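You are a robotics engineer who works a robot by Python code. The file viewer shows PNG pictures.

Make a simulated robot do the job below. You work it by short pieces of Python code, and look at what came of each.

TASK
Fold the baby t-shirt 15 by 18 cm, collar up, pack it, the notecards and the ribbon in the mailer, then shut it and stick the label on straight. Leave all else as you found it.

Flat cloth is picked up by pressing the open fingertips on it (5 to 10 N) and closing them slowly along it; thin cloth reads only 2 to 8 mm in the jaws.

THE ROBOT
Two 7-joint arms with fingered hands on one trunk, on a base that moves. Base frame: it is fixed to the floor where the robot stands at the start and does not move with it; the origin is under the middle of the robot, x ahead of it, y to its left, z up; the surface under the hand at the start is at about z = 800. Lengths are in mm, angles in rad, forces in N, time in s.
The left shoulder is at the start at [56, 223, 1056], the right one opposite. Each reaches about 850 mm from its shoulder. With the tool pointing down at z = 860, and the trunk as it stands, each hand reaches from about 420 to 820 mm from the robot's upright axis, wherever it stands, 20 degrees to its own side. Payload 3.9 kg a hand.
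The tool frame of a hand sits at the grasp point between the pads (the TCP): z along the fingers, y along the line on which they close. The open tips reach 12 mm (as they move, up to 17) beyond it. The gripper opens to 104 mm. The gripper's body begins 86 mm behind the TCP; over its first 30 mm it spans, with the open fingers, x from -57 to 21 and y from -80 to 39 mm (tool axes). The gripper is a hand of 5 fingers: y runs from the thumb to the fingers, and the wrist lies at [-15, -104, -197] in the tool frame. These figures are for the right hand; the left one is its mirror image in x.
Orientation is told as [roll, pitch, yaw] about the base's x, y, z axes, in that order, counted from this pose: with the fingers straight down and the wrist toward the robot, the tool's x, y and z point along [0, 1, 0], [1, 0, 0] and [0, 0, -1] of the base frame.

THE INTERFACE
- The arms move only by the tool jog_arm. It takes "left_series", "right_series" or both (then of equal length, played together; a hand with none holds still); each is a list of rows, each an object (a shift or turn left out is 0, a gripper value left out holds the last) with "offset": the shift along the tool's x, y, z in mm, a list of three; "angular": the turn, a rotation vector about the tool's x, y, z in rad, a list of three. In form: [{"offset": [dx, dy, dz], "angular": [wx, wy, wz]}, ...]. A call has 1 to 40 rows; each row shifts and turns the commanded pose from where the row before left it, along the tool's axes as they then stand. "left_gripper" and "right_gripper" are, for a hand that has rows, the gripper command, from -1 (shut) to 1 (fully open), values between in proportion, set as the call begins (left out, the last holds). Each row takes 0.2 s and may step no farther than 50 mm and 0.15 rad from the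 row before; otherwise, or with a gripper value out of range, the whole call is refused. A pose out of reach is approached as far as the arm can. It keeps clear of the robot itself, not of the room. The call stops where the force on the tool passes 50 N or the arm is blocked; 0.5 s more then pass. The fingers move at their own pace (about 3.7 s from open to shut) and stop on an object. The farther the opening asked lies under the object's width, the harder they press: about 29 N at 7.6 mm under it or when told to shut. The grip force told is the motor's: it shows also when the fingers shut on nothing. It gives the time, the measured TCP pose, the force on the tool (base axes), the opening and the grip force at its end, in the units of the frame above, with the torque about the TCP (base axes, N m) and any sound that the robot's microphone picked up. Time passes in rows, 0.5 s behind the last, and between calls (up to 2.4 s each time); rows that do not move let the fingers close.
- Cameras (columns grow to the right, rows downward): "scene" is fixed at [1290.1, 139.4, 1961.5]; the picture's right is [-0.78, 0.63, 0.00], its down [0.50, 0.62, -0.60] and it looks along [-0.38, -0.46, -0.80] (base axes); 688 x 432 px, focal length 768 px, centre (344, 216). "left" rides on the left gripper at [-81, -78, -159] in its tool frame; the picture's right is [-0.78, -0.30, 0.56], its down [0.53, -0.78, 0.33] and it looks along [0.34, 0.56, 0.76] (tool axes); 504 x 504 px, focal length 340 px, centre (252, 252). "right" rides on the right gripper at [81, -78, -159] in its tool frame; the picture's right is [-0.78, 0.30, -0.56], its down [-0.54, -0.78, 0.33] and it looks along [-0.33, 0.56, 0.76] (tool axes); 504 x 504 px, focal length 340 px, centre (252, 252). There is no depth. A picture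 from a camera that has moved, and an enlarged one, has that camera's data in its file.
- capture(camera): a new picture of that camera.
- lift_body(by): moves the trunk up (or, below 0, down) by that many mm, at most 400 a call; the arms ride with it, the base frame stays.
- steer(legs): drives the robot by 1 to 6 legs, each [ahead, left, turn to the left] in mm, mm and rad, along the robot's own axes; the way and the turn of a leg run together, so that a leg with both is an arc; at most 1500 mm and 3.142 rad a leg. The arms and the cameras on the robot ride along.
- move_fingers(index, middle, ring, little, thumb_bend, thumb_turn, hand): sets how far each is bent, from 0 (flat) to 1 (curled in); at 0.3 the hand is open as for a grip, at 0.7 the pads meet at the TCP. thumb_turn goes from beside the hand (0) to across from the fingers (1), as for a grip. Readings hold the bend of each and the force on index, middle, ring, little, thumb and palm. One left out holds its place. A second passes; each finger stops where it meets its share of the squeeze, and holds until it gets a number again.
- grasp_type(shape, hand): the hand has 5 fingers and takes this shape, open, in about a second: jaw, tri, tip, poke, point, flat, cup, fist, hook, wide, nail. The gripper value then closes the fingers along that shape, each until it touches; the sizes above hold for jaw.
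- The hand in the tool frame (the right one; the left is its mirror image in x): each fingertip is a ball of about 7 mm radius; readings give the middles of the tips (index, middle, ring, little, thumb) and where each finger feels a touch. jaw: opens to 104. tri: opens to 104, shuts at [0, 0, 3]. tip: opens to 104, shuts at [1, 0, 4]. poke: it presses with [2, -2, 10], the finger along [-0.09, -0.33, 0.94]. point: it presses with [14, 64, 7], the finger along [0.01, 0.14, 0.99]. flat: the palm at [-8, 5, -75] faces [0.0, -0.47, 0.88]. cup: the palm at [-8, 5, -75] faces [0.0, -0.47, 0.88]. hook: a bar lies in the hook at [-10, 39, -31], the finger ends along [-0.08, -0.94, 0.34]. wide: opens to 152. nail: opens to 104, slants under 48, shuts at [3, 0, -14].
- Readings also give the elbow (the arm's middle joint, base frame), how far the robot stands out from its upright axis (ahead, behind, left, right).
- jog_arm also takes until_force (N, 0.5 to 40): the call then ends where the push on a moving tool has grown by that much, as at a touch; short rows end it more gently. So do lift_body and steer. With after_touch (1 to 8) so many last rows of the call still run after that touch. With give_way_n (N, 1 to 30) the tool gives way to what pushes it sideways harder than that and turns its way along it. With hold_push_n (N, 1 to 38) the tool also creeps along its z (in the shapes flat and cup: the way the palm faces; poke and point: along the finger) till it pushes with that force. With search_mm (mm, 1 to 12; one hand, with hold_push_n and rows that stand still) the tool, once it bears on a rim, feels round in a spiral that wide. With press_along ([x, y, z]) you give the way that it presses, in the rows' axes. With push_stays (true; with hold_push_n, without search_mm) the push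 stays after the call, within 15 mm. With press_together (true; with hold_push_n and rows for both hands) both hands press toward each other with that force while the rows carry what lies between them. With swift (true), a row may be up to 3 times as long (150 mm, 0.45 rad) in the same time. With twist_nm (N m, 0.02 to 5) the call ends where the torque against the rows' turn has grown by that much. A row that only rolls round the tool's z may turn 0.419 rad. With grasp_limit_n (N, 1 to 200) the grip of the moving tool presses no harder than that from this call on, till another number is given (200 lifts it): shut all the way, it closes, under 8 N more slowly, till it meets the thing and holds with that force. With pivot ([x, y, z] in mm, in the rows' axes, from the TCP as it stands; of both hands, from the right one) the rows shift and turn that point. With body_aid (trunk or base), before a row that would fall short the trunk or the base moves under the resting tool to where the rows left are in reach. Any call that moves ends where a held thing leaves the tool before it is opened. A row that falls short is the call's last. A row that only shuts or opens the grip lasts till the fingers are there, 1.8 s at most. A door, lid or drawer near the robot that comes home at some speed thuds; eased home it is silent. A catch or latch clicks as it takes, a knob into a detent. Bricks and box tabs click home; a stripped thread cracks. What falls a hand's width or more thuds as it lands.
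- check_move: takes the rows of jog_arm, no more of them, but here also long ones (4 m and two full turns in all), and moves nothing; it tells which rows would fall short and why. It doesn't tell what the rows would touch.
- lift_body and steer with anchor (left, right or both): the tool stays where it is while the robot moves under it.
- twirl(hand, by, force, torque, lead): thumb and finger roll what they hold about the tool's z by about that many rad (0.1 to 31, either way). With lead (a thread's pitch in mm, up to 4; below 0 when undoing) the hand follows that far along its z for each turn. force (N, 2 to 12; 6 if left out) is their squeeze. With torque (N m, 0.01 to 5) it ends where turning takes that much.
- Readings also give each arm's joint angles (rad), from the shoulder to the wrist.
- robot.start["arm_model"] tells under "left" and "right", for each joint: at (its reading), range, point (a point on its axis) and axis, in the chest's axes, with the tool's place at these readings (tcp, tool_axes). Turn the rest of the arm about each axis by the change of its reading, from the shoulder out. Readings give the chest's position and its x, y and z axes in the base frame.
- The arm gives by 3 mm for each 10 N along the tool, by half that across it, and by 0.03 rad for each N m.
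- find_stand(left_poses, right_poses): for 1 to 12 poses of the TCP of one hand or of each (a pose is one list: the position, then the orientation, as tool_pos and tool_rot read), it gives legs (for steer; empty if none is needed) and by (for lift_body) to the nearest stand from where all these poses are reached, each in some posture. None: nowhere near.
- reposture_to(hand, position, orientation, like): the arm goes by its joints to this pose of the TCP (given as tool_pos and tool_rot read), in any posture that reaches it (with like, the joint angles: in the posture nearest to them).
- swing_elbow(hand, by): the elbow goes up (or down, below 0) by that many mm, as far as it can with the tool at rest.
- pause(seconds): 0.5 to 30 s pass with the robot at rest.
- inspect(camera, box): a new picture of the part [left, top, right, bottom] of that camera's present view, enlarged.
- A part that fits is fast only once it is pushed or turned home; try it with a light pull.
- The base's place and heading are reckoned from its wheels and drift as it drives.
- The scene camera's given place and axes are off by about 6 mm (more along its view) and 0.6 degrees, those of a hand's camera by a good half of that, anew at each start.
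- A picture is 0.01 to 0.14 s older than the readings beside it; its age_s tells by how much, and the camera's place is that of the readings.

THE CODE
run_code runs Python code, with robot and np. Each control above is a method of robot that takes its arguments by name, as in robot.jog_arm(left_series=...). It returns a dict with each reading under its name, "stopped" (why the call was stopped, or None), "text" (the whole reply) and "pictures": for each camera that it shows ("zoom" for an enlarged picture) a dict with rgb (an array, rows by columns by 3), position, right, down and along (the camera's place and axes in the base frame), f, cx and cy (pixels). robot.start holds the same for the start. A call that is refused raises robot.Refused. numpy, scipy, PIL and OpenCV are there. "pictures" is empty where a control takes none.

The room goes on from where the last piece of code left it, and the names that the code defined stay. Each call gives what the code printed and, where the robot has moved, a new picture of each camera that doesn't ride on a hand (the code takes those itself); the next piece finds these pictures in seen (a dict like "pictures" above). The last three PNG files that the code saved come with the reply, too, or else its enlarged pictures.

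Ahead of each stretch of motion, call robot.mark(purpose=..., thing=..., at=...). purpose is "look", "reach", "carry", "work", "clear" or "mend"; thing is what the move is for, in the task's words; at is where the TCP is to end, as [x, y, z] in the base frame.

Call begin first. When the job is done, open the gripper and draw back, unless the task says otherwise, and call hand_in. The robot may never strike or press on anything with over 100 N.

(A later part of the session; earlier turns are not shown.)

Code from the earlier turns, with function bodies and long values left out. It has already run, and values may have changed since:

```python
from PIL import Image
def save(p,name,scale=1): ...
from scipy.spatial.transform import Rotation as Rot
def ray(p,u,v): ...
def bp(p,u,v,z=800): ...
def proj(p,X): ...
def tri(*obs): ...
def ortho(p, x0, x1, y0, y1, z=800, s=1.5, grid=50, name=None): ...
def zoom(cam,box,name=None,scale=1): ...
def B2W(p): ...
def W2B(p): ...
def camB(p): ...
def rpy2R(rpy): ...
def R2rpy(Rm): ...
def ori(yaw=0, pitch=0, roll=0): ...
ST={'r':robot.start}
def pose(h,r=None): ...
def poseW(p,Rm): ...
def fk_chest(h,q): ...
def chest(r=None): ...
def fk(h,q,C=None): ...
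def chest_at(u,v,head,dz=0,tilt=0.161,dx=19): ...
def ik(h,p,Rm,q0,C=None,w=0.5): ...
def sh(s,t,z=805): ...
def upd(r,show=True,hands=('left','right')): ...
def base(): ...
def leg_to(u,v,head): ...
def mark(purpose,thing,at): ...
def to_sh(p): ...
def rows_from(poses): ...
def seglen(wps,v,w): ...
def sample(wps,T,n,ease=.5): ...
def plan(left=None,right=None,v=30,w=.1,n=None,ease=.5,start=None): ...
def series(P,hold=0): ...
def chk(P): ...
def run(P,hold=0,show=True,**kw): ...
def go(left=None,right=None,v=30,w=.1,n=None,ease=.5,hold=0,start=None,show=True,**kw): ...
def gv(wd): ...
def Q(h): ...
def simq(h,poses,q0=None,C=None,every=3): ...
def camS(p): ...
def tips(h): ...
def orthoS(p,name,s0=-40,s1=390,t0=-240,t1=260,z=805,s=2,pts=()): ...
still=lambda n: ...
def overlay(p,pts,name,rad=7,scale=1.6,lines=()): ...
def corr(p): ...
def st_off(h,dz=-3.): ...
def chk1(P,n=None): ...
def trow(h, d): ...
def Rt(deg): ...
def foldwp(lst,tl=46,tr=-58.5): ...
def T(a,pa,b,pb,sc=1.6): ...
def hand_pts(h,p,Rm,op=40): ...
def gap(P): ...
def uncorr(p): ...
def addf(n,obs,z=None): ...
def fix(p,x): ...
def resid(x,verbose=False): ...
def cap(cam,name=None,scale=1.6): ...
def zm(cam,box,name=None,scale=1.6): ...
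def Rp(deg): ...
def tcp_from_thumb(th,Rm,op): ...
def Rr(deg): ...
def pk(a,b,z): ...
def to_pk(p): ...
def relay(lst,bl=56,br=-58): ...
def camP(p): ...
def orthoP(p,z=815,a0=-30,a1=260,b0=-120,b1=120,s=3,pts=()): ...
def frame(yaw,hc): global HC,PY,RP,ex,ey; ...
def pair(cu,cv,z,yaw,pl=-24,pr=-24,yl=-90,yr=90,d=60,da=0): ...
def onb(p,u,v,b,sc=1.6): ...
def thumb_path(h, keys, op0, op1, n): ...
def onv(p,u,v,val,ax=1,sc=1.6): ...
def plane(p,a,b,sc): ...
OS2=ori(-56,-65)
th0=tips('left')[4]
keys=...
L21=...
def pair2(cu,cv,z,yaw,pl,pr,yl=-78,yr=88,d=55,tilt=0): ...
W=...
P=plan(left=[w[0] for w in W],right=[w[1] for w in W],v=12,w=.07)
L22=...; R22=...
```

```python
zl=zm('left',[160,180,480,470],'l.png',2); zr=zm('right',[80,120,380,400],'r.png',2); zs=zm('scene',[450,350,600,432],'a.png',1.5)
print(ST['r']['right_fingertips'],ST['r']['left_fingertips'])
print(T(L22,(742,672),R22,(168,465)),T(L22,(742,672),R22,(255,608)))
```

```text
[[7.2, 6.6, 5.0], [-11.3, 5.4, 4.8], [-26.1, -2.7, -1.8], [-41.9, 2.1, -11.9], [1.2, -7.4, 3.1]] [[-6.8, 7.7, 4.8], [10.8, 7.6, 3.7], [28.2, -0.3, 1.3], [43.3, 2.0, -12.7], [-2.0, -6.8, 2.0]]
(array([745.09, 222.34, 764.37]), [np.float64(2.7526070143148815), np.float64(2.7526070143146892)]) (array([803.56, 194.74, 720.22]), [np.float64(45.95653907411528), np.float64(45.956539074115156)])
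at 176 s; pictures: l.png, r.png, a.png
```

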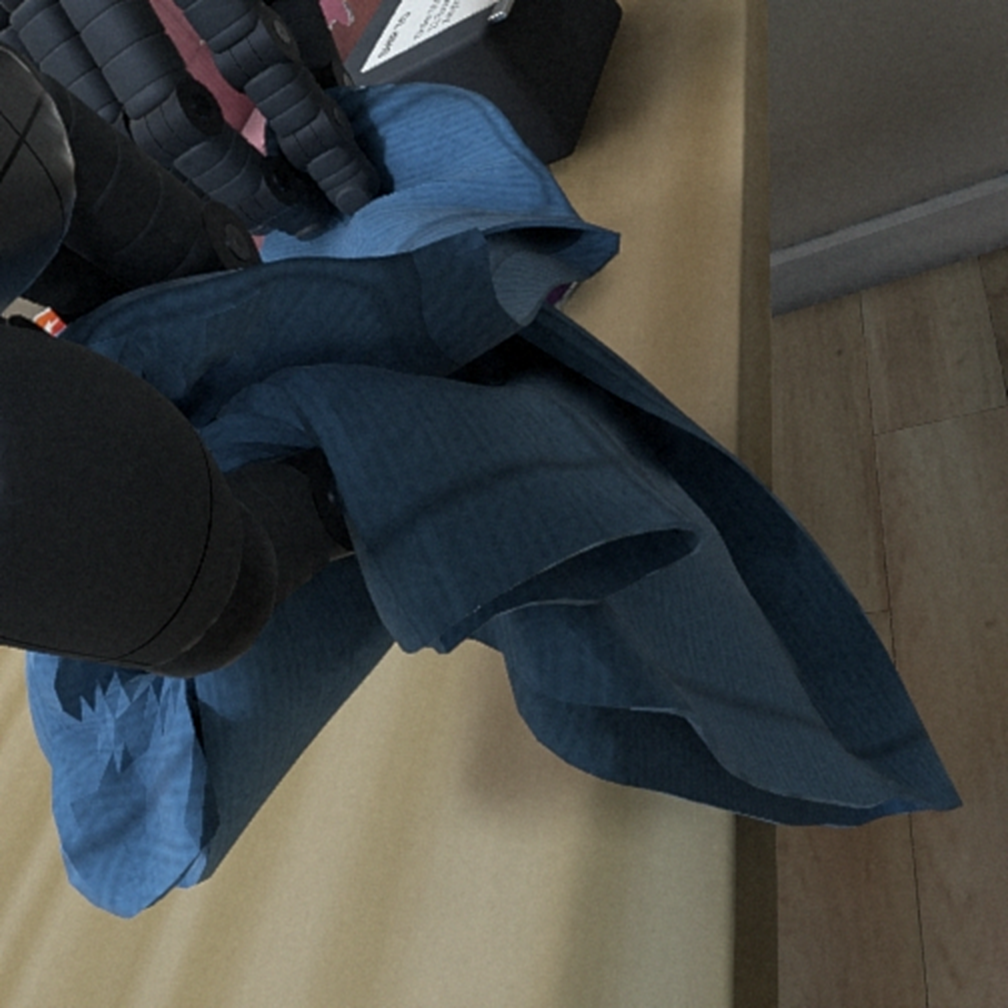

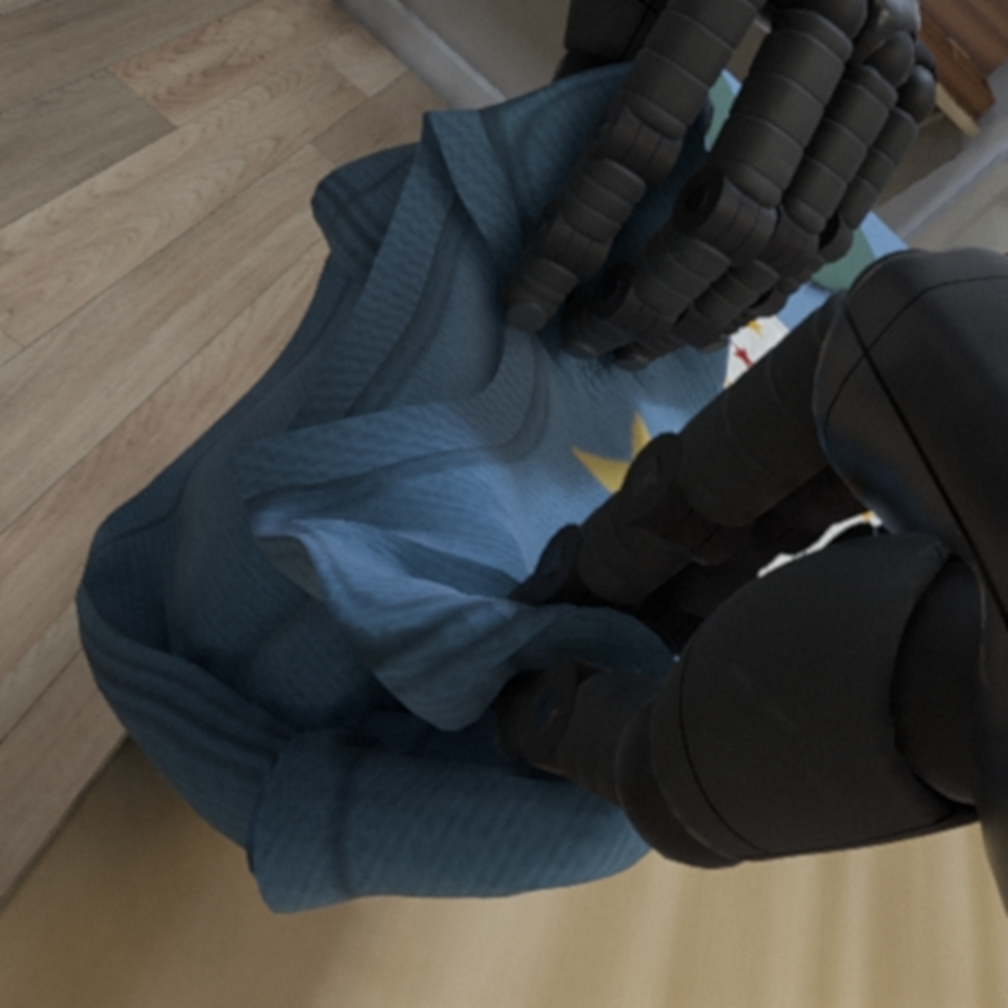

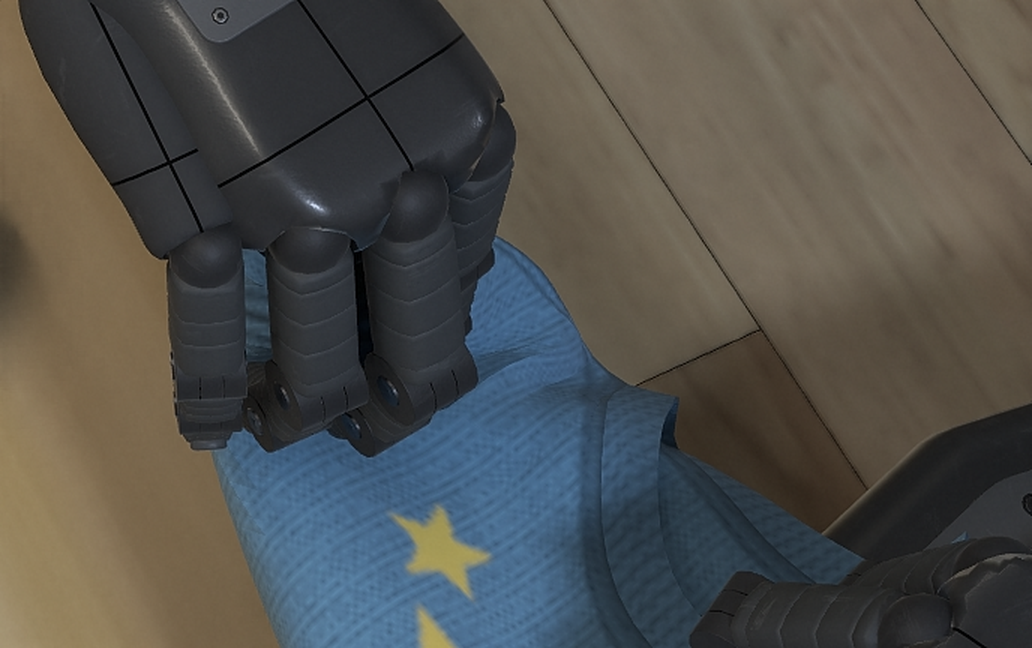

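```python
mark('mend','baby t-shirt, comb the hem half flat',[990,215,890])
W=[pair2(870,205,925,8,-30,-20,-80,88,56),pair2(935,222,900,5,-29,-20,-80,88,56),pair2(995,228,886,2,-28,-20,-80,86,56)]
P=plan(left=[w[0] for w in W],right=[w[1] for w in W],v=15,w=.07)
print(gap(P)); simq('left',P['left'],every=30); simq('right',P['right'],every=30)
if chk1(P):
    run(P)
    L22=cap('left','l.png');R22=cap('right','r.png')
```

```text
[43. 43. 43. 43. 43. 43. 43. 43. 43. 43. 43. 43. 43. 43. 43.]
left 0 [785. 242. 934.] [ 0.54  0.61 -0.65  2.14  1.05 -0.88 -0.17] 0.0 0.0 elb [589. 660. 927.] wr [ 733.  425. 1052.]
left 14 [977. 283. 886.] [ 0.9   0.4  -0.6   1.14  1.65 -1.08 -1.08] 0.0 0.0 elb [677. 586. 972.] wr [ 953.  467. 1011.]
right 0 [821. 135. 934.] [ 1.15  0.66 -1.07  1.42  2.12 -1.33 -1.25] 0.0 0.0 elb [ 587. -158. 1051.] wr [ 858.  -27. 1083.]
right 14 [997. 172. 886.] [ 1.39  0.01 -1.09  0.13  2.07 -1.42 -1.71] 9.7 0.054 elb [ 689.   33. 1099.] wr [ 985.    8. 1039.]
check: right hand would fall short: row 12, 13, 14 (row 12: the arm is stretched; short by 10.0 mm and 0.017 rad; the last pose is in reach with the trunk moved by -150.0 mm; with body_aid the robot looks for a place from which the rows are in reach)
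at 176 s; pictures: scene
```

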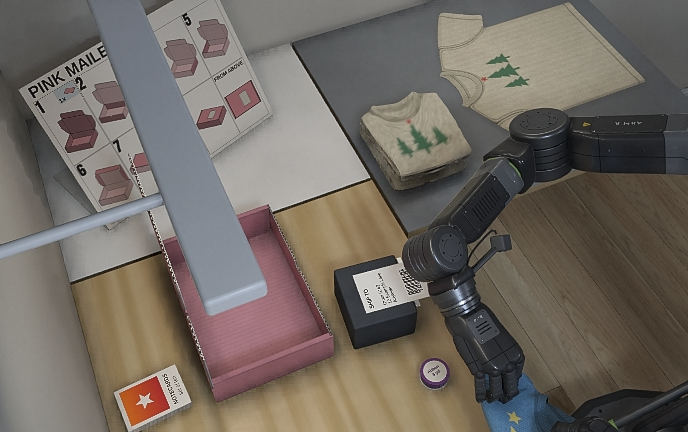

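```python
r=upd(robot.steer(legs=[[110,13,0]]))
W=[pair2(955,200,905,6,-29,-20,-80,88,56),pair2(995,210,886,2,-28,-20,-80,86,56)]
P=plan(left=[w[0] for w in W],right=[w[1] for w in W],v=13,w=.07)
if chk1(P):
    run(P)
    L22=cap('left','l.png');R22=cap('right','r.png')
    frame(2,(815,204))
    Image.fromarray(np.hstack([orthoP(L22,806,a0=-60,b0=-140,b1=140,s=2.5),orthoP(R22,806,a0=-60,b0=-140,b1=140,s=2.5)])).save('a.png')
```

```text
t 177.9 stopped None
left p [897.4 240.5 933.6] rpy [ -0.2 -30.1 -70.3] F [ 0.2 -1.1 -0.3] w 0.0 g 29.0 ff [0.0, 0.0, 0.0, 0.0, 0.0, 0.0] elb [700. 659. 929.]
right p [933.2 133.9 933.7] rpy [  0.2 -19.9  97.7] F [-1.4  1.5 -1.8] w 0.0 g 29.0 ff [0.0, 0.0, 0.1, 0.0, 0.0, 0.0] elb [ 698. -161. 1052.]
check: every row is in reach
t 180.6 stopped None
left p [975.9 265.2 887.2] rpy [  0.2 -28.  -78.2] F [-0.2 -0.9 -0.2] w 0.0 g 29.4 ff [0.1, 0.0, 0.0, 0.0, 0.0, 0.0] elb [731. 646. 944.]
right p [995.4 154.4 886.3] rpy [ -0.1 -19.8  88. ] F [-1.1  2.1 -1.9] w 0.0 g 28.7 ff [0.0, 0.0, 0.1, 0.0, 0.0, 0.0] elb [ 720. -123. 1033.]
  | left joints allow a turn about the tool's z of: [2.618, -2.269]
  | right joints allow a turn about the tool's z of: [4.014, -1.745]
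at 181 s; pictures: scene, l.png, r.png, a.png
```

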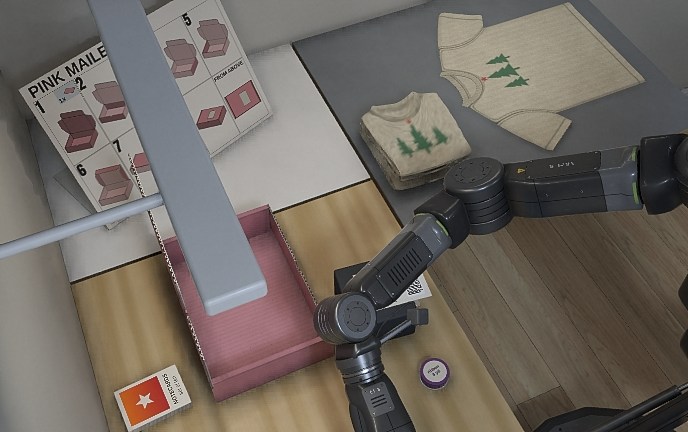

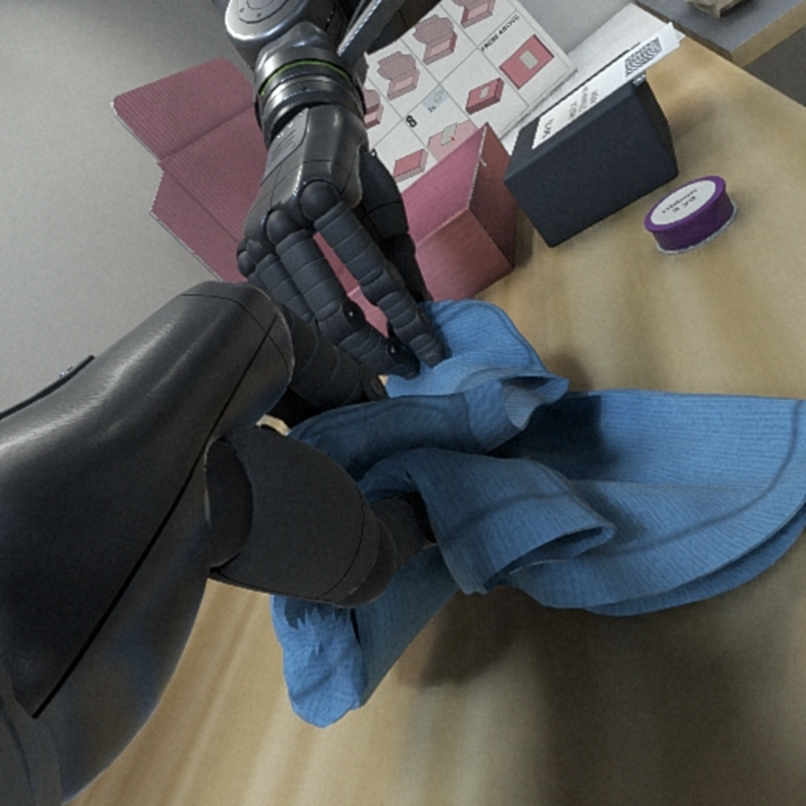

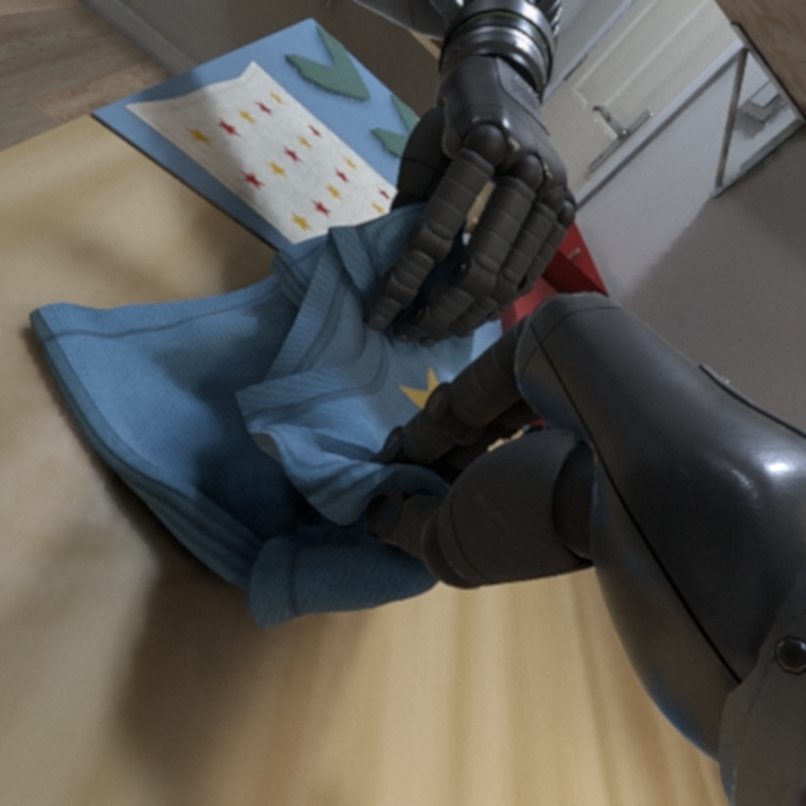

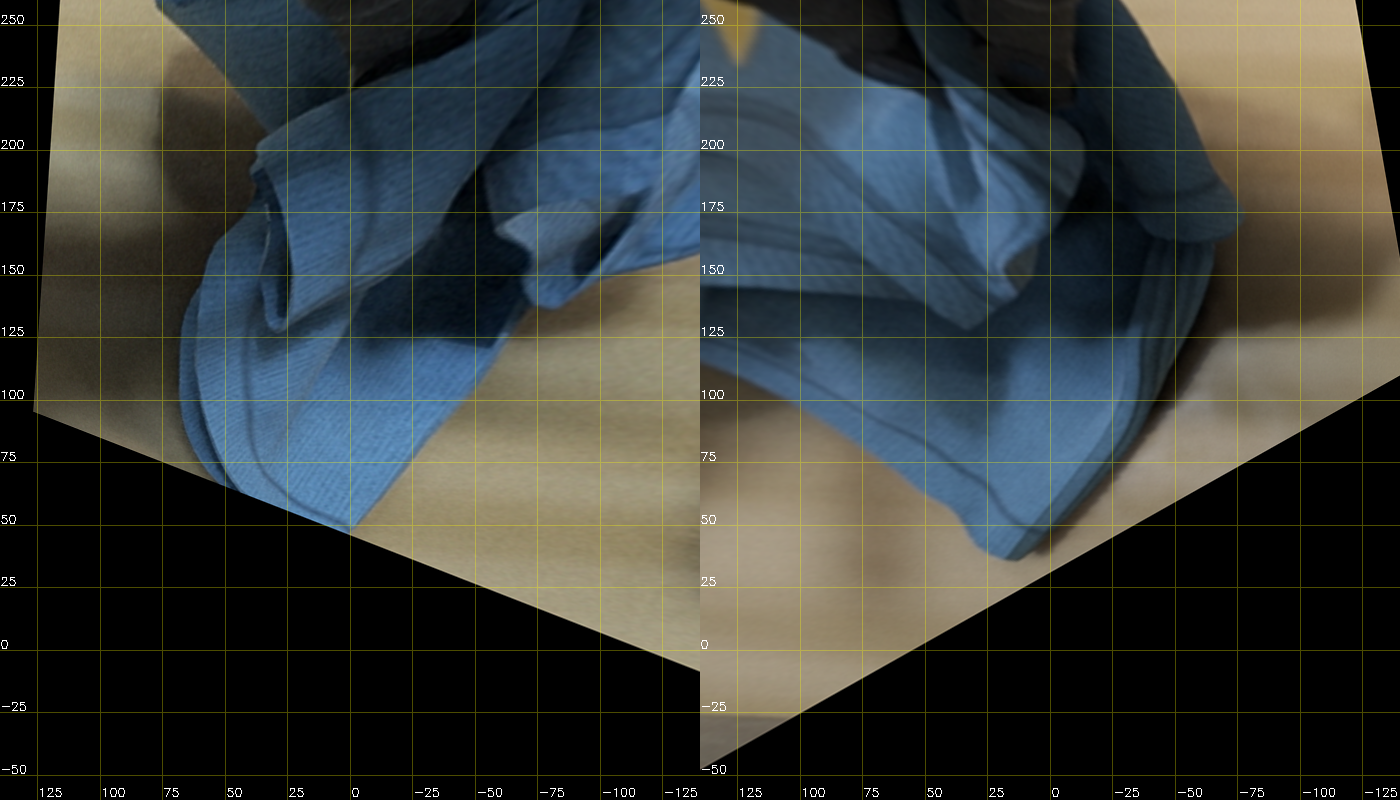

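```python
p=cap('scene','a.png',1.6)
pl=cap('left','l.png',1.6)
pr=cap('right','r.png',1.6)
print(pose('left'),pose('right'),base())
import inspect as _i
```

```text
(array([975.91, 265.22, 887.2 ]), array([[ 0.98,  0.18,  0.1 ],
       [ 0.21, -0.86, -0.46],
       [ 0.  ,  0.47, -0.88]])) (array([995.38, 154.38, 886.3 ]), array([[-1.  ,  0.03,  0.01],
       [ 0.04,  0.94,  0.34],
       [-0.  ,  0.34, -0.94]])) (np.float64(482.3854282304594), np.float64(284.4512236410951), np.float64(-7.333859777674538))
at 181 s; pictures: a.png, l.png, r.png
```

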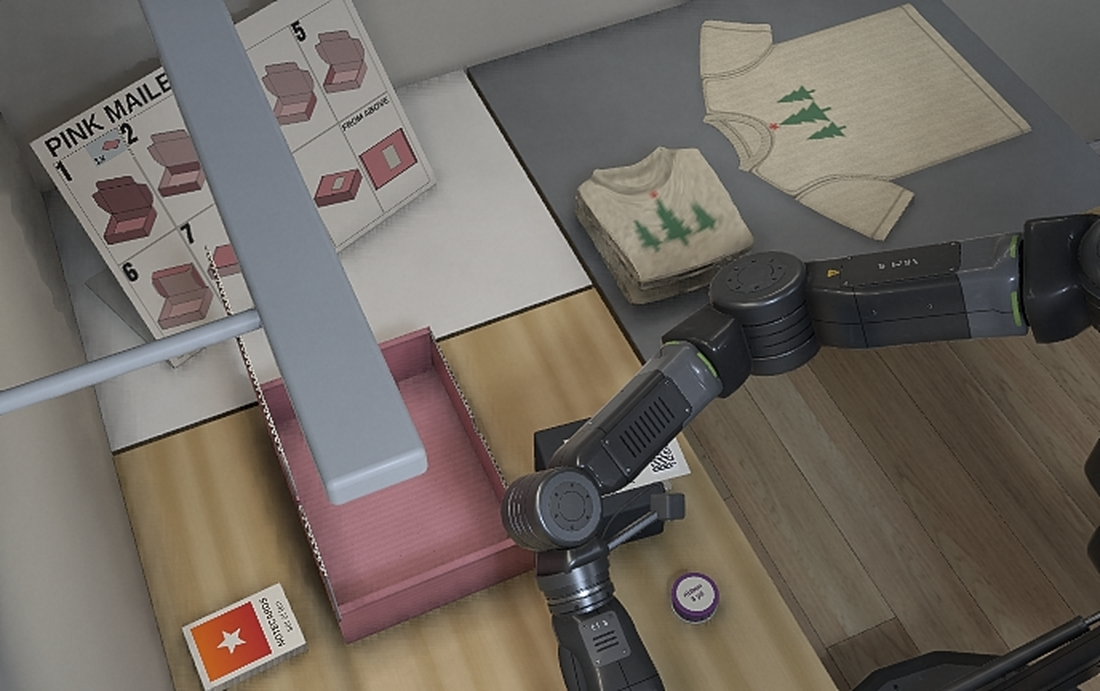

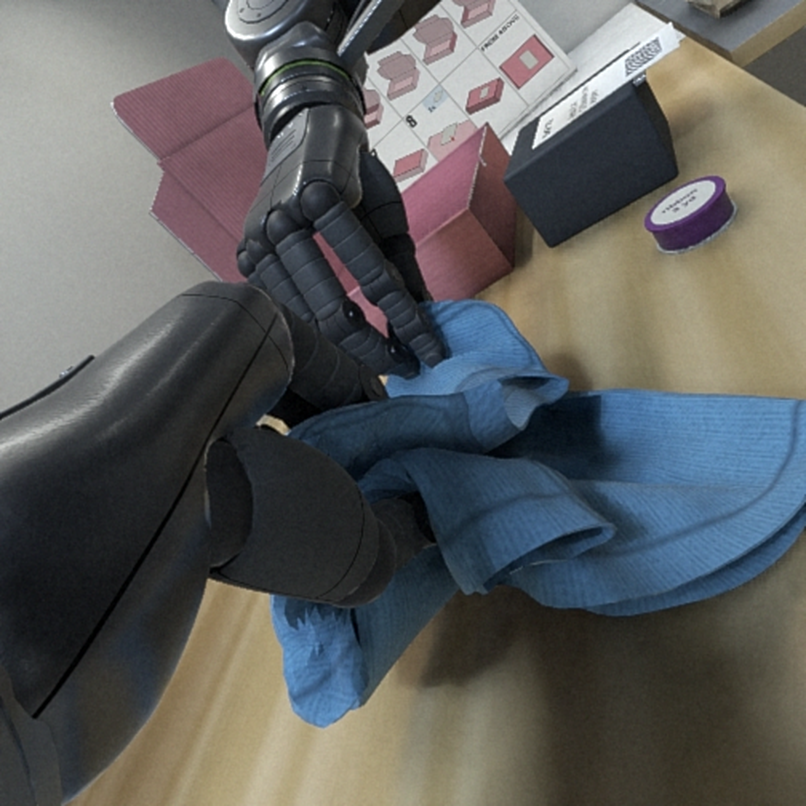

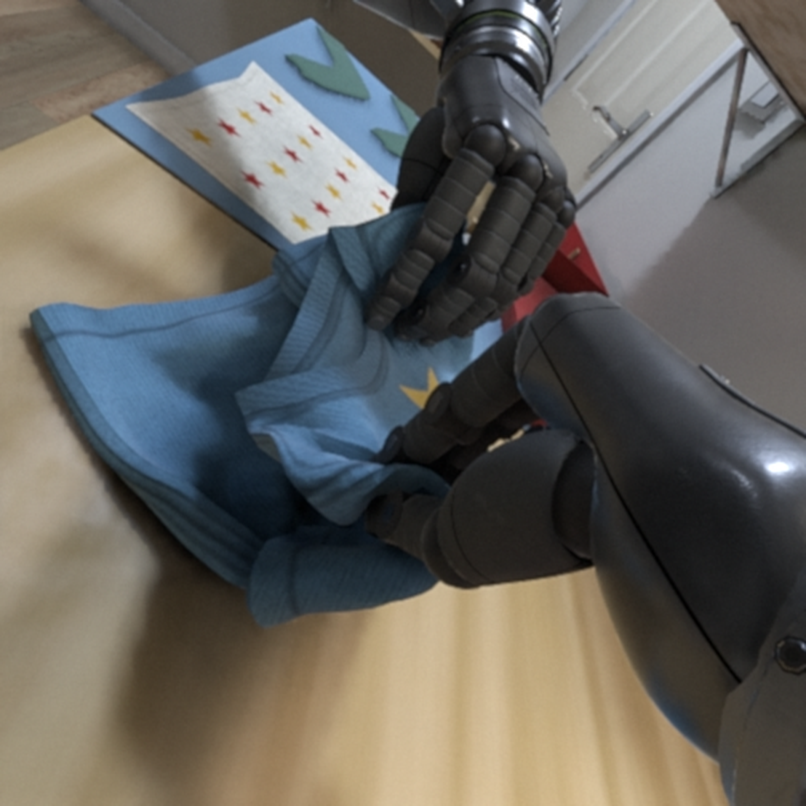

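```python
print(tips('left'));print(tips('right'))
print('hem corner',bp(pr,32/1.6,315/1.6,803))
for a,b in[((565,383),(243,395)),((610,535),(335,232)),((470,590),(400,212))]:
    print(T(pl,a,pr,b))
```

```text
[[ 971.12  254.96  886.56]
 [ 988.22  259.18  887.54]
 [1003.58  270.7   886.01]
 [1017.37  278.25  899.5 ]
 [ 972.92  269.77  882.23]]
[[ 988.47  162.54  883.82]
 [1006.92  160.69  883.64]
 [1021.35  150.31  887.13]
 [1037.16  150.84  898.29]
 [ 995.05  147.64  880.57]]
hem corner [850.05 221.4  803.  ]
(array([936.29, 193.1 , 852.04]), [np.float64(0.9834561973017554), np.float64(0.9834561973016608)])
(array([926.68, 299.14, 882.49]), [np.float64(12.251933712945988), np.float64(12.251933712945807)])
(array([951.58, 317.96, 904.13]), [np.float64(11.507400636136644), np.float64(11.507400636136898)])
at 181 s; pictures: none, as the robot has not moved
```

```python
W=[pair2(985,210,878,2,-28,-20,-80,86,56,tilt=2),pair2(948,209,866,2,-28,-20,-80,86,57,tilt=7),pair2(924,208,848,2,-26,-20,-80,86,58,tilt=8),pair2(924,208,830,2,-24,-20,-80,86,58,tilt=4)]
P=plan([w[0] for w in W],[w[1] for w in W],v=11,w=.05)
print(len(P['left']),gap(P))
if chk1(P):
    mark('mend','baby t-shirt',W[-1][1][0])
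    run(P,until_force=8)
    pl=cap('left','l.png');pr=cap('right','r.png')
```

```text
11 [42. 43. 43. 44. 44. 45. 46. 46. 46. 46. 46.]
check: every row is in reach
t 185.3 stopped None
left p [906.2 264.9 831.1] rpy [ -4.7 -23.3 -76. ] F [-0.2 -1.9  1. ] w 0.0 g 29.3 ff [0.0, 0.0, 0.0, 0.0, 0.1, 0.0] elb [694. 664. 928.]
right p [926.5 150.5 830.3] rpy [  4.2 -19.9  86.6] F [-1.3  2.5 -1.5] w 0.0 g 29.5 ff [0.0, 0.1, 0.0, 0.1, 0.0, 0.0] elb [ 675. -152. 1004.]
  | left joints allow a turn about the tool's z of: [2.967, -2.094]
  | right joints allow a turn about the tool's z of: [0.698, -2.094]
at 185 s; pictures: scene, l.png, r.png
```

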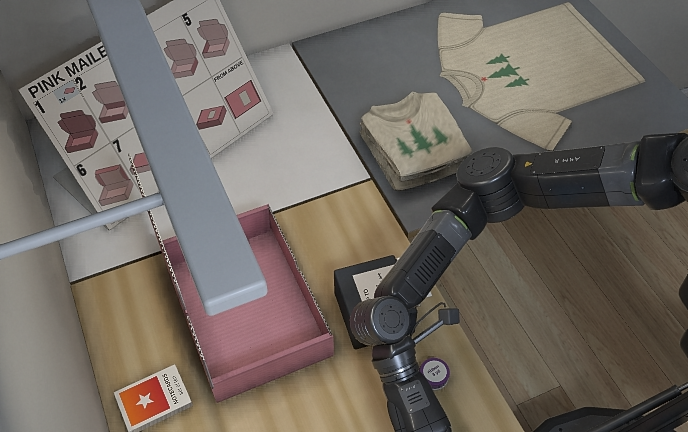

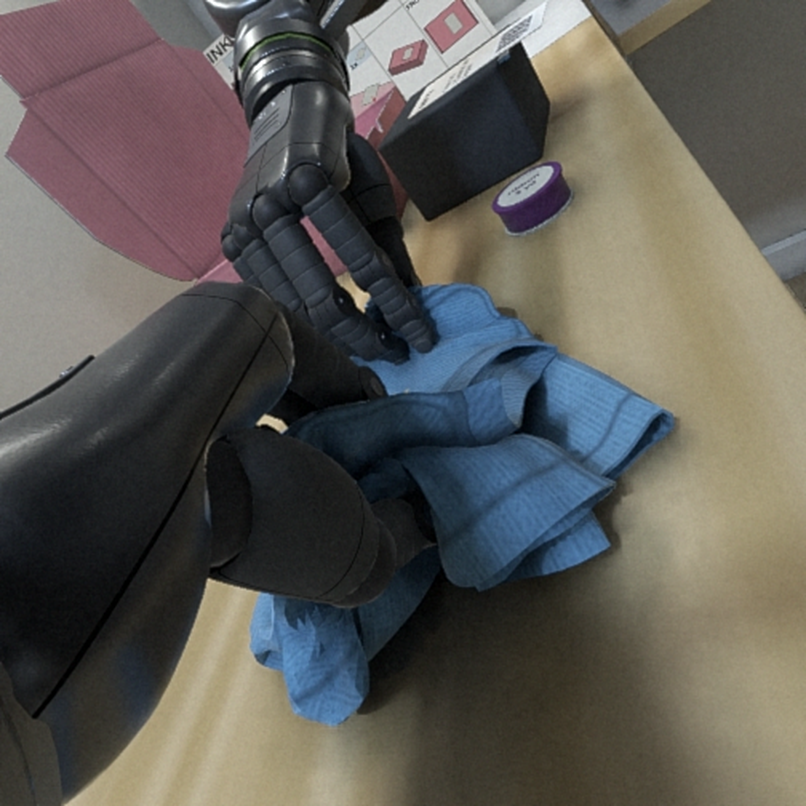

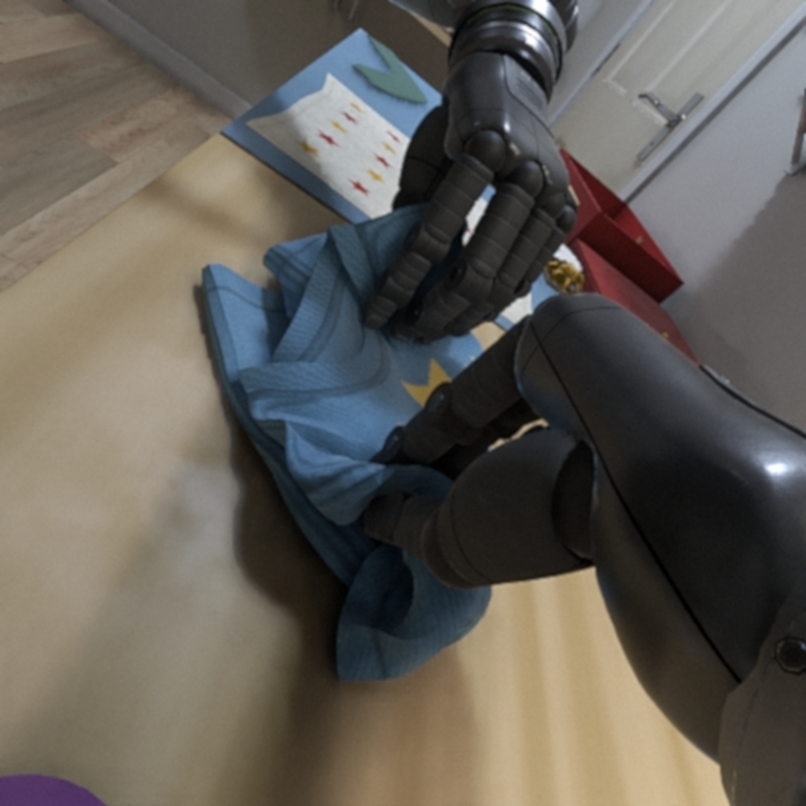

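```python
W=[pair2(924,208,830,2,-24,-20,-80,86,66,tilt=4),pair2(924,208,833,2,-22,-18,-80,86,74,tilt=4),pair2(918,208,870,2,-14,-12,-72,76,84,tilt=0),pair2(895,208,925,2,-8,-8,-55,55,84,tilt=0)]
P={h:sample([pose(h)]+[w[i] for w in W],[3,3,3,4],13,.3) for i,h in enumerate(('left','right'))}
print(gap(P))
if chk1(P):
    mark('mend','baby t-shirt',W[-1][1][0])
    run(P,left_gripper=gv(32),right_gripper=gv(32))
    pl=cap('left','l.png');pr=cap('right','r.png')
    Image.fromarray(np.hstack([ortho(pl,780,1060,80,340,z=818,s=2.6,grid=25),ortho(pr,780,1060,80,340,z=818,s=2.6,grid=25)])).save('a.png')
```

```text
Traceback (most recent call last):
  File "code80", line 2, in <module>
    P={h:sample([pose(h)]+[w[i] for w in W],[3,3,3,4],13,.3) for i,h in enumerate(('left','right'))}
         ~~~~~~^^^^^^^^^^^^^^^^^^^^^^^^^^^^^^^^^^^^^^^^^^^^^
  File "code11", line 15, in sample
    t=np.r_[0,np.cumsum(T)]; t/=t[-1]
                             ^^^^^^^^
numpy._core._exceptions._UFuncOutputCastingError: Cannot cast ufunc 'divide' output from dtype('float64') to dtype('int64') with casting rule 'same_kind'
at 185 s; pictures: none, as the robot has not moved
```

```python
_sample=sample
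def sample(wps,T,n,ease=.5): return _sample(wps,np.array(T,float),n,ease)
P={h:sample([pose(h)]+[w[i] for w in W],[3,3,3,4],13,.3) for i,h in enumerate(('left','right'))}
print(gap(P))
if chk1(P) and gap(P).min()>15:
    mark('mend','baby t-shirt',W[-1][1][0])
    run(P,left_gripper=gv(32),right_gripper=gv(32))
    pl=cap('left','l.png');pr=cap('right','r.png')
    Image.fromarray(np.hstack([ortho(pl,780,1060,80,340,z=818,s=2.6,grid=25),ortho(pr,780,1060,80,340,z=818,s=2.6,grid=25)])).save('a.png')
```

```text
[45. 49. 54. 60. 65. 70. 75. 79. 83. 82. 81. 81. 81. 81.]
check: every row is in reach
t 188.6 stopped None
left p [875.5 292.1 924.8] rpy [  0.1  -8.2 -53.1] F [-0.1  0.1 -0.7] w 30.7 g 0.0 ff [0.0, 0.0, 0.0, 0.0, 0.0, 0.0] elb [731. 657. 952.]
right p [898.2 123.1 925.5] rpy [ 0.2 -8.2 56.8] F [-0.1  0.2 -0.9] w 33.9 g 0.0 ff [0.1, 0.0, 0.0, 0.0, 0.0, 0.0] elb [ 637. -220. 1082.]
  | left joints allow a turn about the tool's z of: [3.84, -0.873]
  | right joints allow a turn about the tool's z of: [2.618, -3.142]
at 189 s; pictures: scene, l.png, r.png, a.png
```

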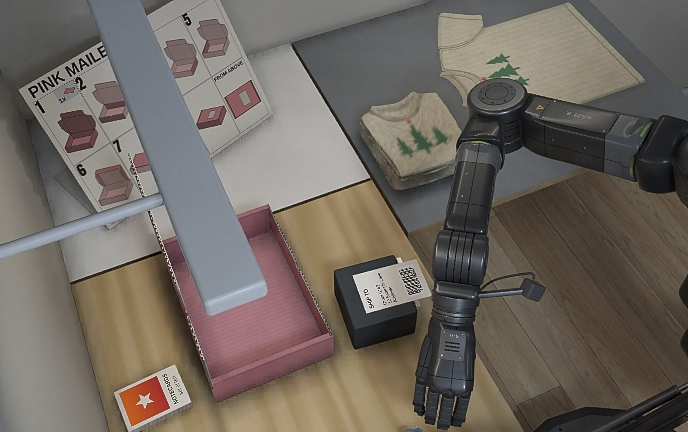

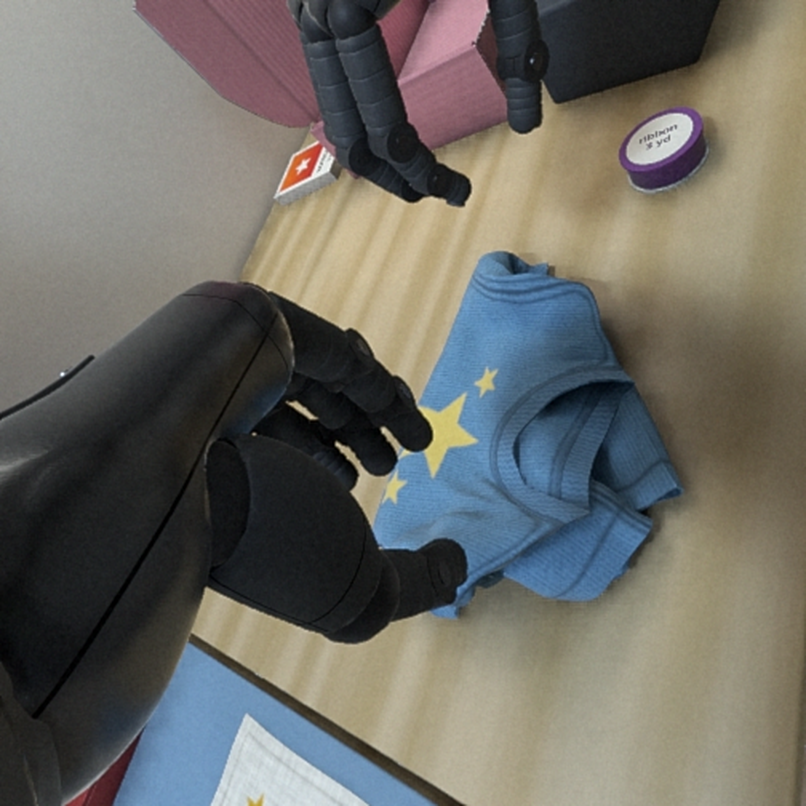

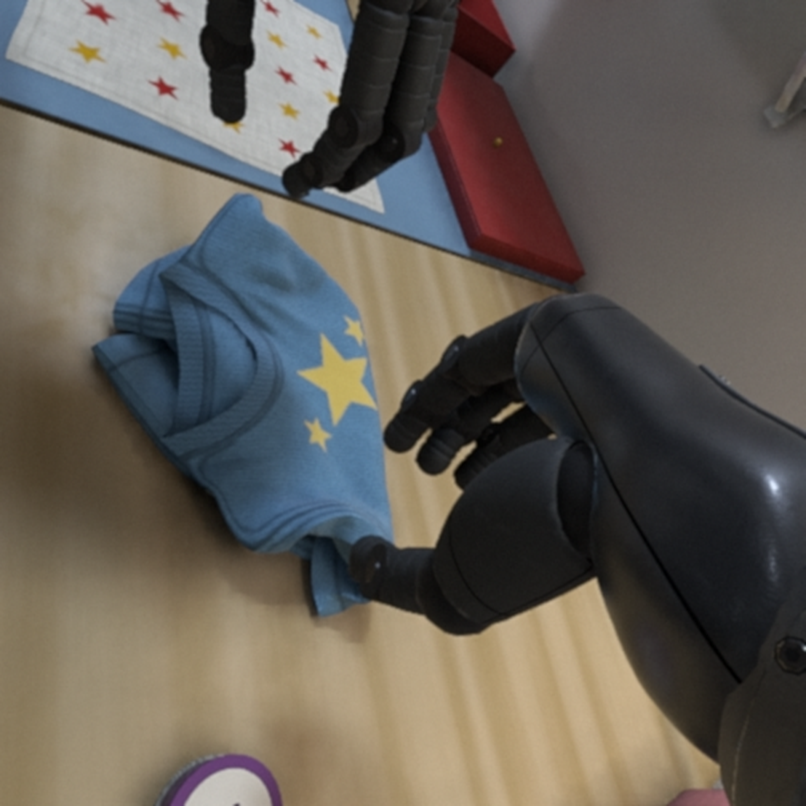

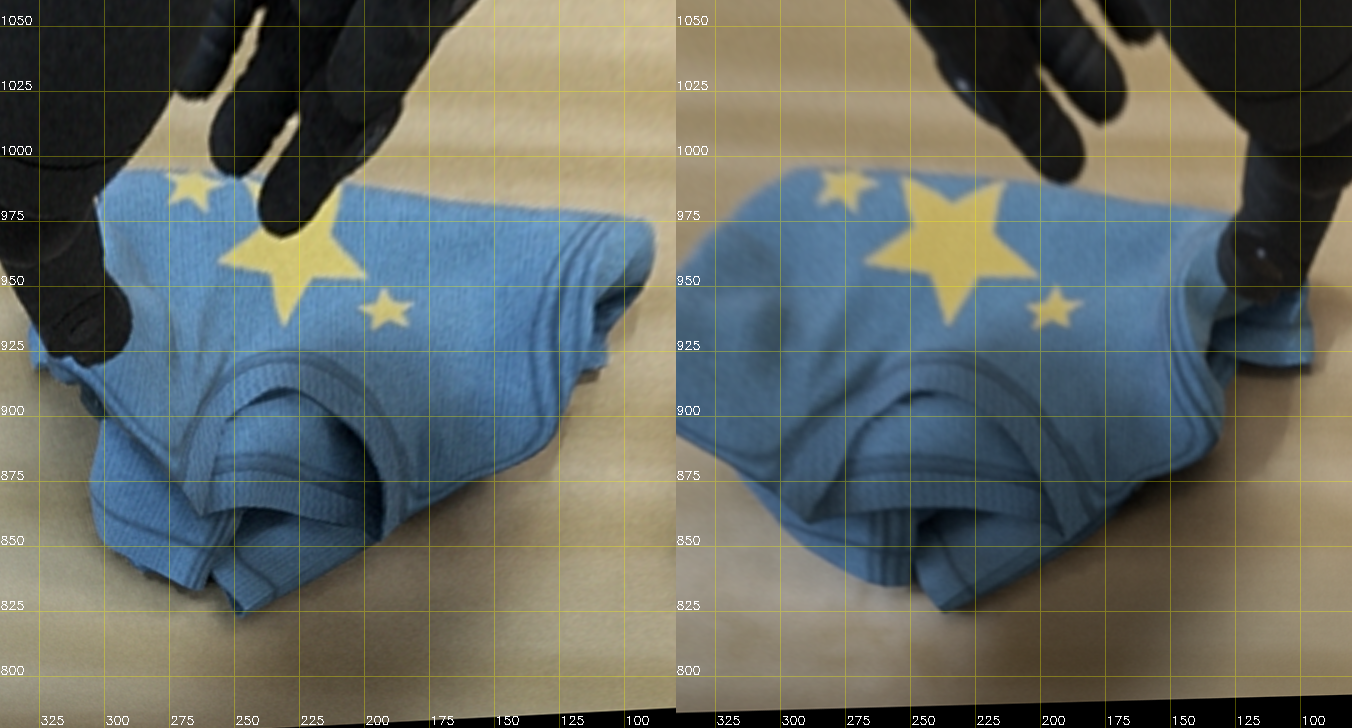

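```python
zl=zm('left',[220,140,440,400],'l.png',1.8)
zr=zm('right',[40,110,270,400],'r.png',1.8)
print(zl['rgb'].shape,zr['rgb'].shape)
for n,a,b in[('collarR',(634,381),(168,437)),('collarL',(589,514),(160,277)),('shR',(595,290),(245,545)),('star tip',(478,440),(298,373)),('star s',(495,388),(305,423)),('hem corner',(681,493),(93,347))]:
    X,r_=T(pl,a,pr,b);print(n,X.round(0),np.round(r_,1))
```

```text
(504, 504, 3) (504, 504, 3)
collarR [855. 191. 816.] [1.6 1.6]
collarL [852. 269. 841.] [0.4 0.4]
shR [884. 134. 820.] [1.6 1.6]
star tip [932. 232. 823.] [0.2 0.2]
star s [929. 199. 824.] [0.3 0.3]
hem corner [827. 245. 807.] [0.2 0.2]
at 189 s; pictures: l.png, r.png
```

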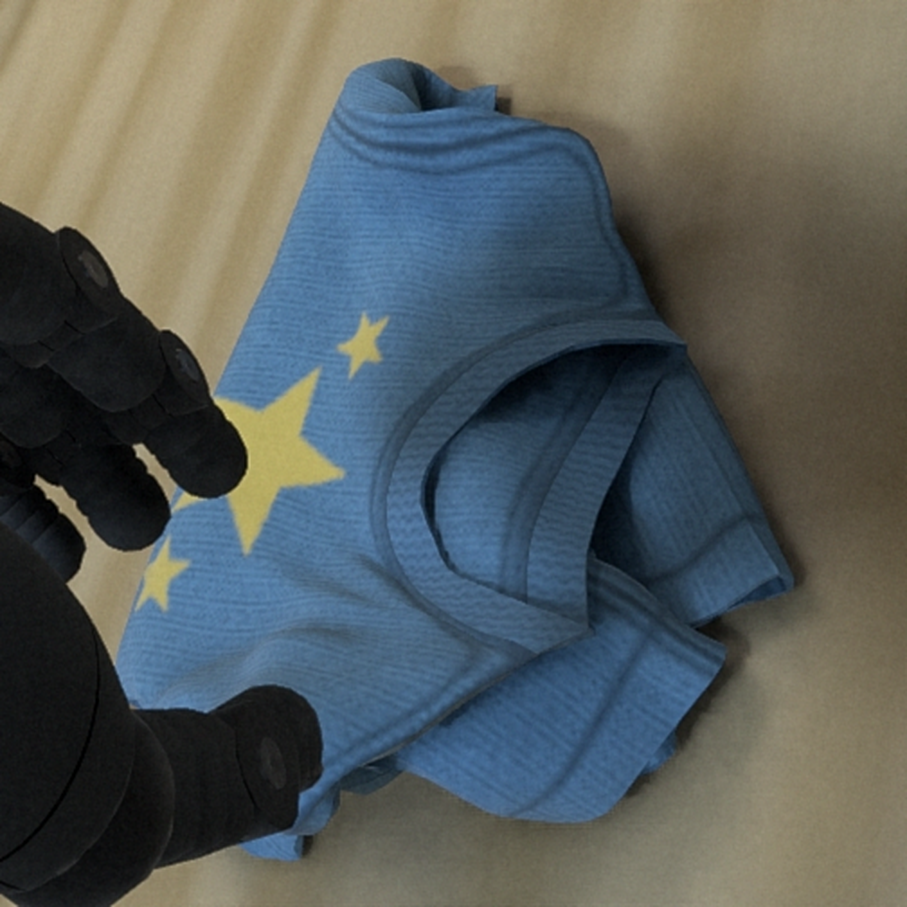

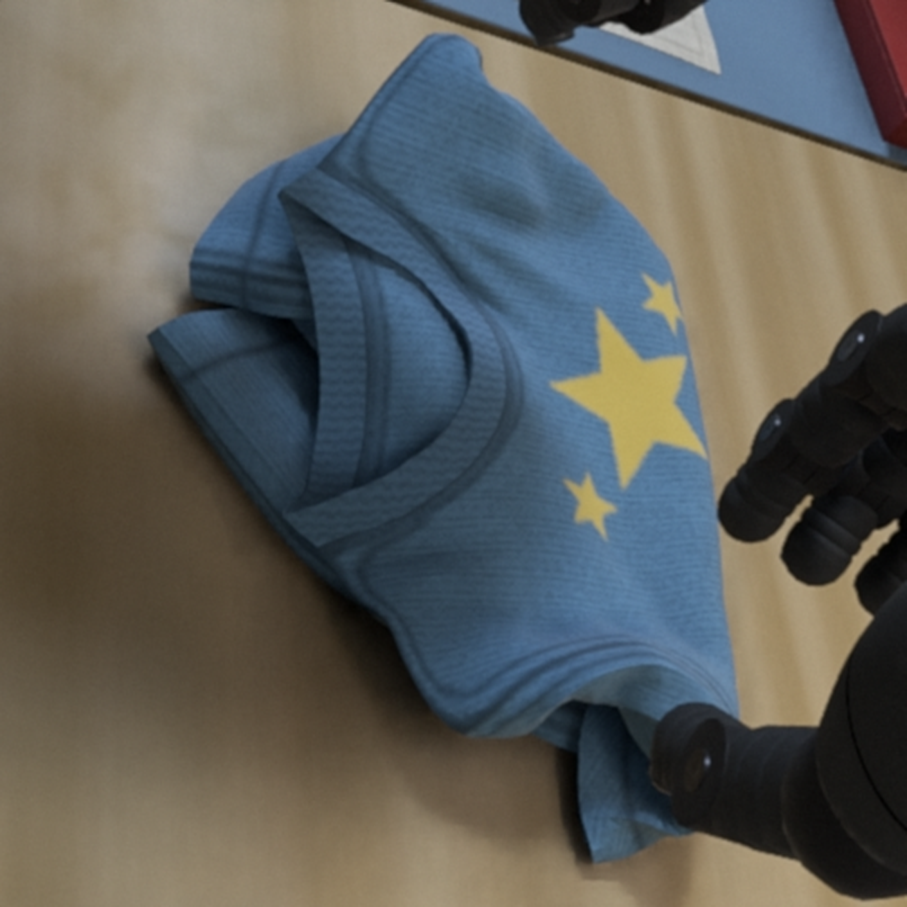

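```python
def epi(a,pa,b,zs,sc=1.8):
    return [(z,bp(a,pa[0]/sc,pa[1]/sc,z).round(0),(proj(b,bp(a,pa[0]/sc,pa[1]/sc,z))*sc).round(0)) for z in zs]
for e in epi(zr,(432,38),zl,[825,835,840,845,850,855,860]): print(e)
print(T(zl,(585,140),zr,(455,728),1.8))
print(T(zl,(686,346),zr,(285,514),1.8))
print(T(zl,(590,630),zr,(279,194),1.8))
print(T(zl,(724,648),zr,(190,262),1.8))
print(T(zl,(495,86),zr,(592,862),1.8))
print(Q('left'),Q('right'))
```

```text
(825, array([911., 363., 825.]), array([ 267., 1035.]))
(835, array([905., 351., 835.]), array([277., 983.]))
(840, array([902., 345., 840.]), array([282., 955.]))
(845, array([899., 340., 845.]), array([287., 927.]))
(850, array([897., 334., 850.]), array([293., 899.]))
(855, array([894., 328., 855.]), array([298., 869.]))
(860, array([891., 322., 860.]), array([304., 838.]))
(array([887.34, 132.37, 820.26]), [np.float64(0.40840940372653034), np.float64(0.4084094037264531)])
(array([853.59, 191.53, 814.35]), [np.float64(0.31353776200357775), np.float64(0.31353776200351147)])
(array([850.43, 268.9 , 842.59]), [np.float64(0.31449318491837897), np.float64(0.31449318491824657)])
(array([834.4 , 262.06, 816.36]), [np.float64(0.38046928384116285), np.float64(0.3804692838412076)])
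(array([927.73,  96.01, 805.5 ]), [np.float64(0.3024123058832385), np.float64(0.3024123058833636)])
[ 0.69  0.62 -0.73  2.31  0.79 -1.4   0.35] [ 1.19  0.94 -1.23  2.02  1.42 -0.88 -0.11]
at 189 s; pictures: none, as the robot has not moved
```

```python
RL=ori(-50,-35);RR=ori(52,-33)
pL=np.array([872,332,880.]);pR=np.array([876,122,848.])
P=plan([((872,325,912),ori(-51,-22)),(pL,RL)],[((882,120,890),ori(54,-20)),(pR,RR)],v=16,w=.08)
print(gap(P)); simq('left',P['left']);simq('right',P['right'])
if chk1(P):
    mark('mend','baby t-shirt',pR)
    run(P,until_force=6)
    pl=cap('left','l.png');pr=cap('right','r.png')
```

```text
[ 83.  99. 119. 138. 150. 156. 157.]
left 0 [876. 292. 925.] [ 0.69  0.62 -0.73  2.3   0.78 -1.4   0.35] 0.0 0.0 elb [732. 656. 951.] wr [ 808.  406. 1105.]
left 3 [872. 325. 913.] [ 0.37  0.82 -0.59  2.4   0.68 -0.99  0.31] 0.0 0.0 elb [652. 720. 948.] wr [ 777.  466. 1058.]
left 6 [872. 332. 880.] [ 0.04  0.86 -0.5   2.33  0.5  -0.51  0.24] 0.0 0.0 elb [581. 738. 940.] wr [756. 494. 982.]
right 0 [898. 123. 925.] [ 1.18  0.94 -1.23  2.02  1.43 -0.88 -0.13] 0.0 0.0 elb [ 636. -219. 1083.] wr [ 839.    4. 1106.]
right 3 [882. 120. 891.] [ 0.98  1.07 -1.23  2.09  1.36 -0.53 -0.18] 0.0 0.0 elb [ 585. -237. 1066.] wr [ 798.  -22. 1042.]
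right 6 [876. 122. 848.] [ 0.66  1.08 -1.14  2.02  1.73 -0.19 -0.76] 0.0 0.0 elb [ 546. -234. 1030.] wr [768. -41. 957.]
check: every row is in reach
t 193.1 stopped None
left p [871.5 331.9 880. ] rpy [  0.1 -34.7 -50.2] F [-0.  -0.3 -0.1] w 30.7 g 0.1 ff [0.0, 0.1, 0.1, 0.0, 0.0, 0.1] elb [582. 739. 944.]
right p [876.6 121.8 847.8] rpy [ -0.4 -32.6  52.4] F [-1.6  1.6 -2. ] w 33.9 g 0.1 ff [0.0, 0.1, 0.0, 0.1, 0.1, 0.0] elb [ 556. -238. 1042.]
  | left joints allow a turn about the tool's z of: [0.524, -1.047]
  | right joints allow a turn about the tool's z of: [0.0, 0.0]
at 193 s; pictures: scene, l.png, r.png
```

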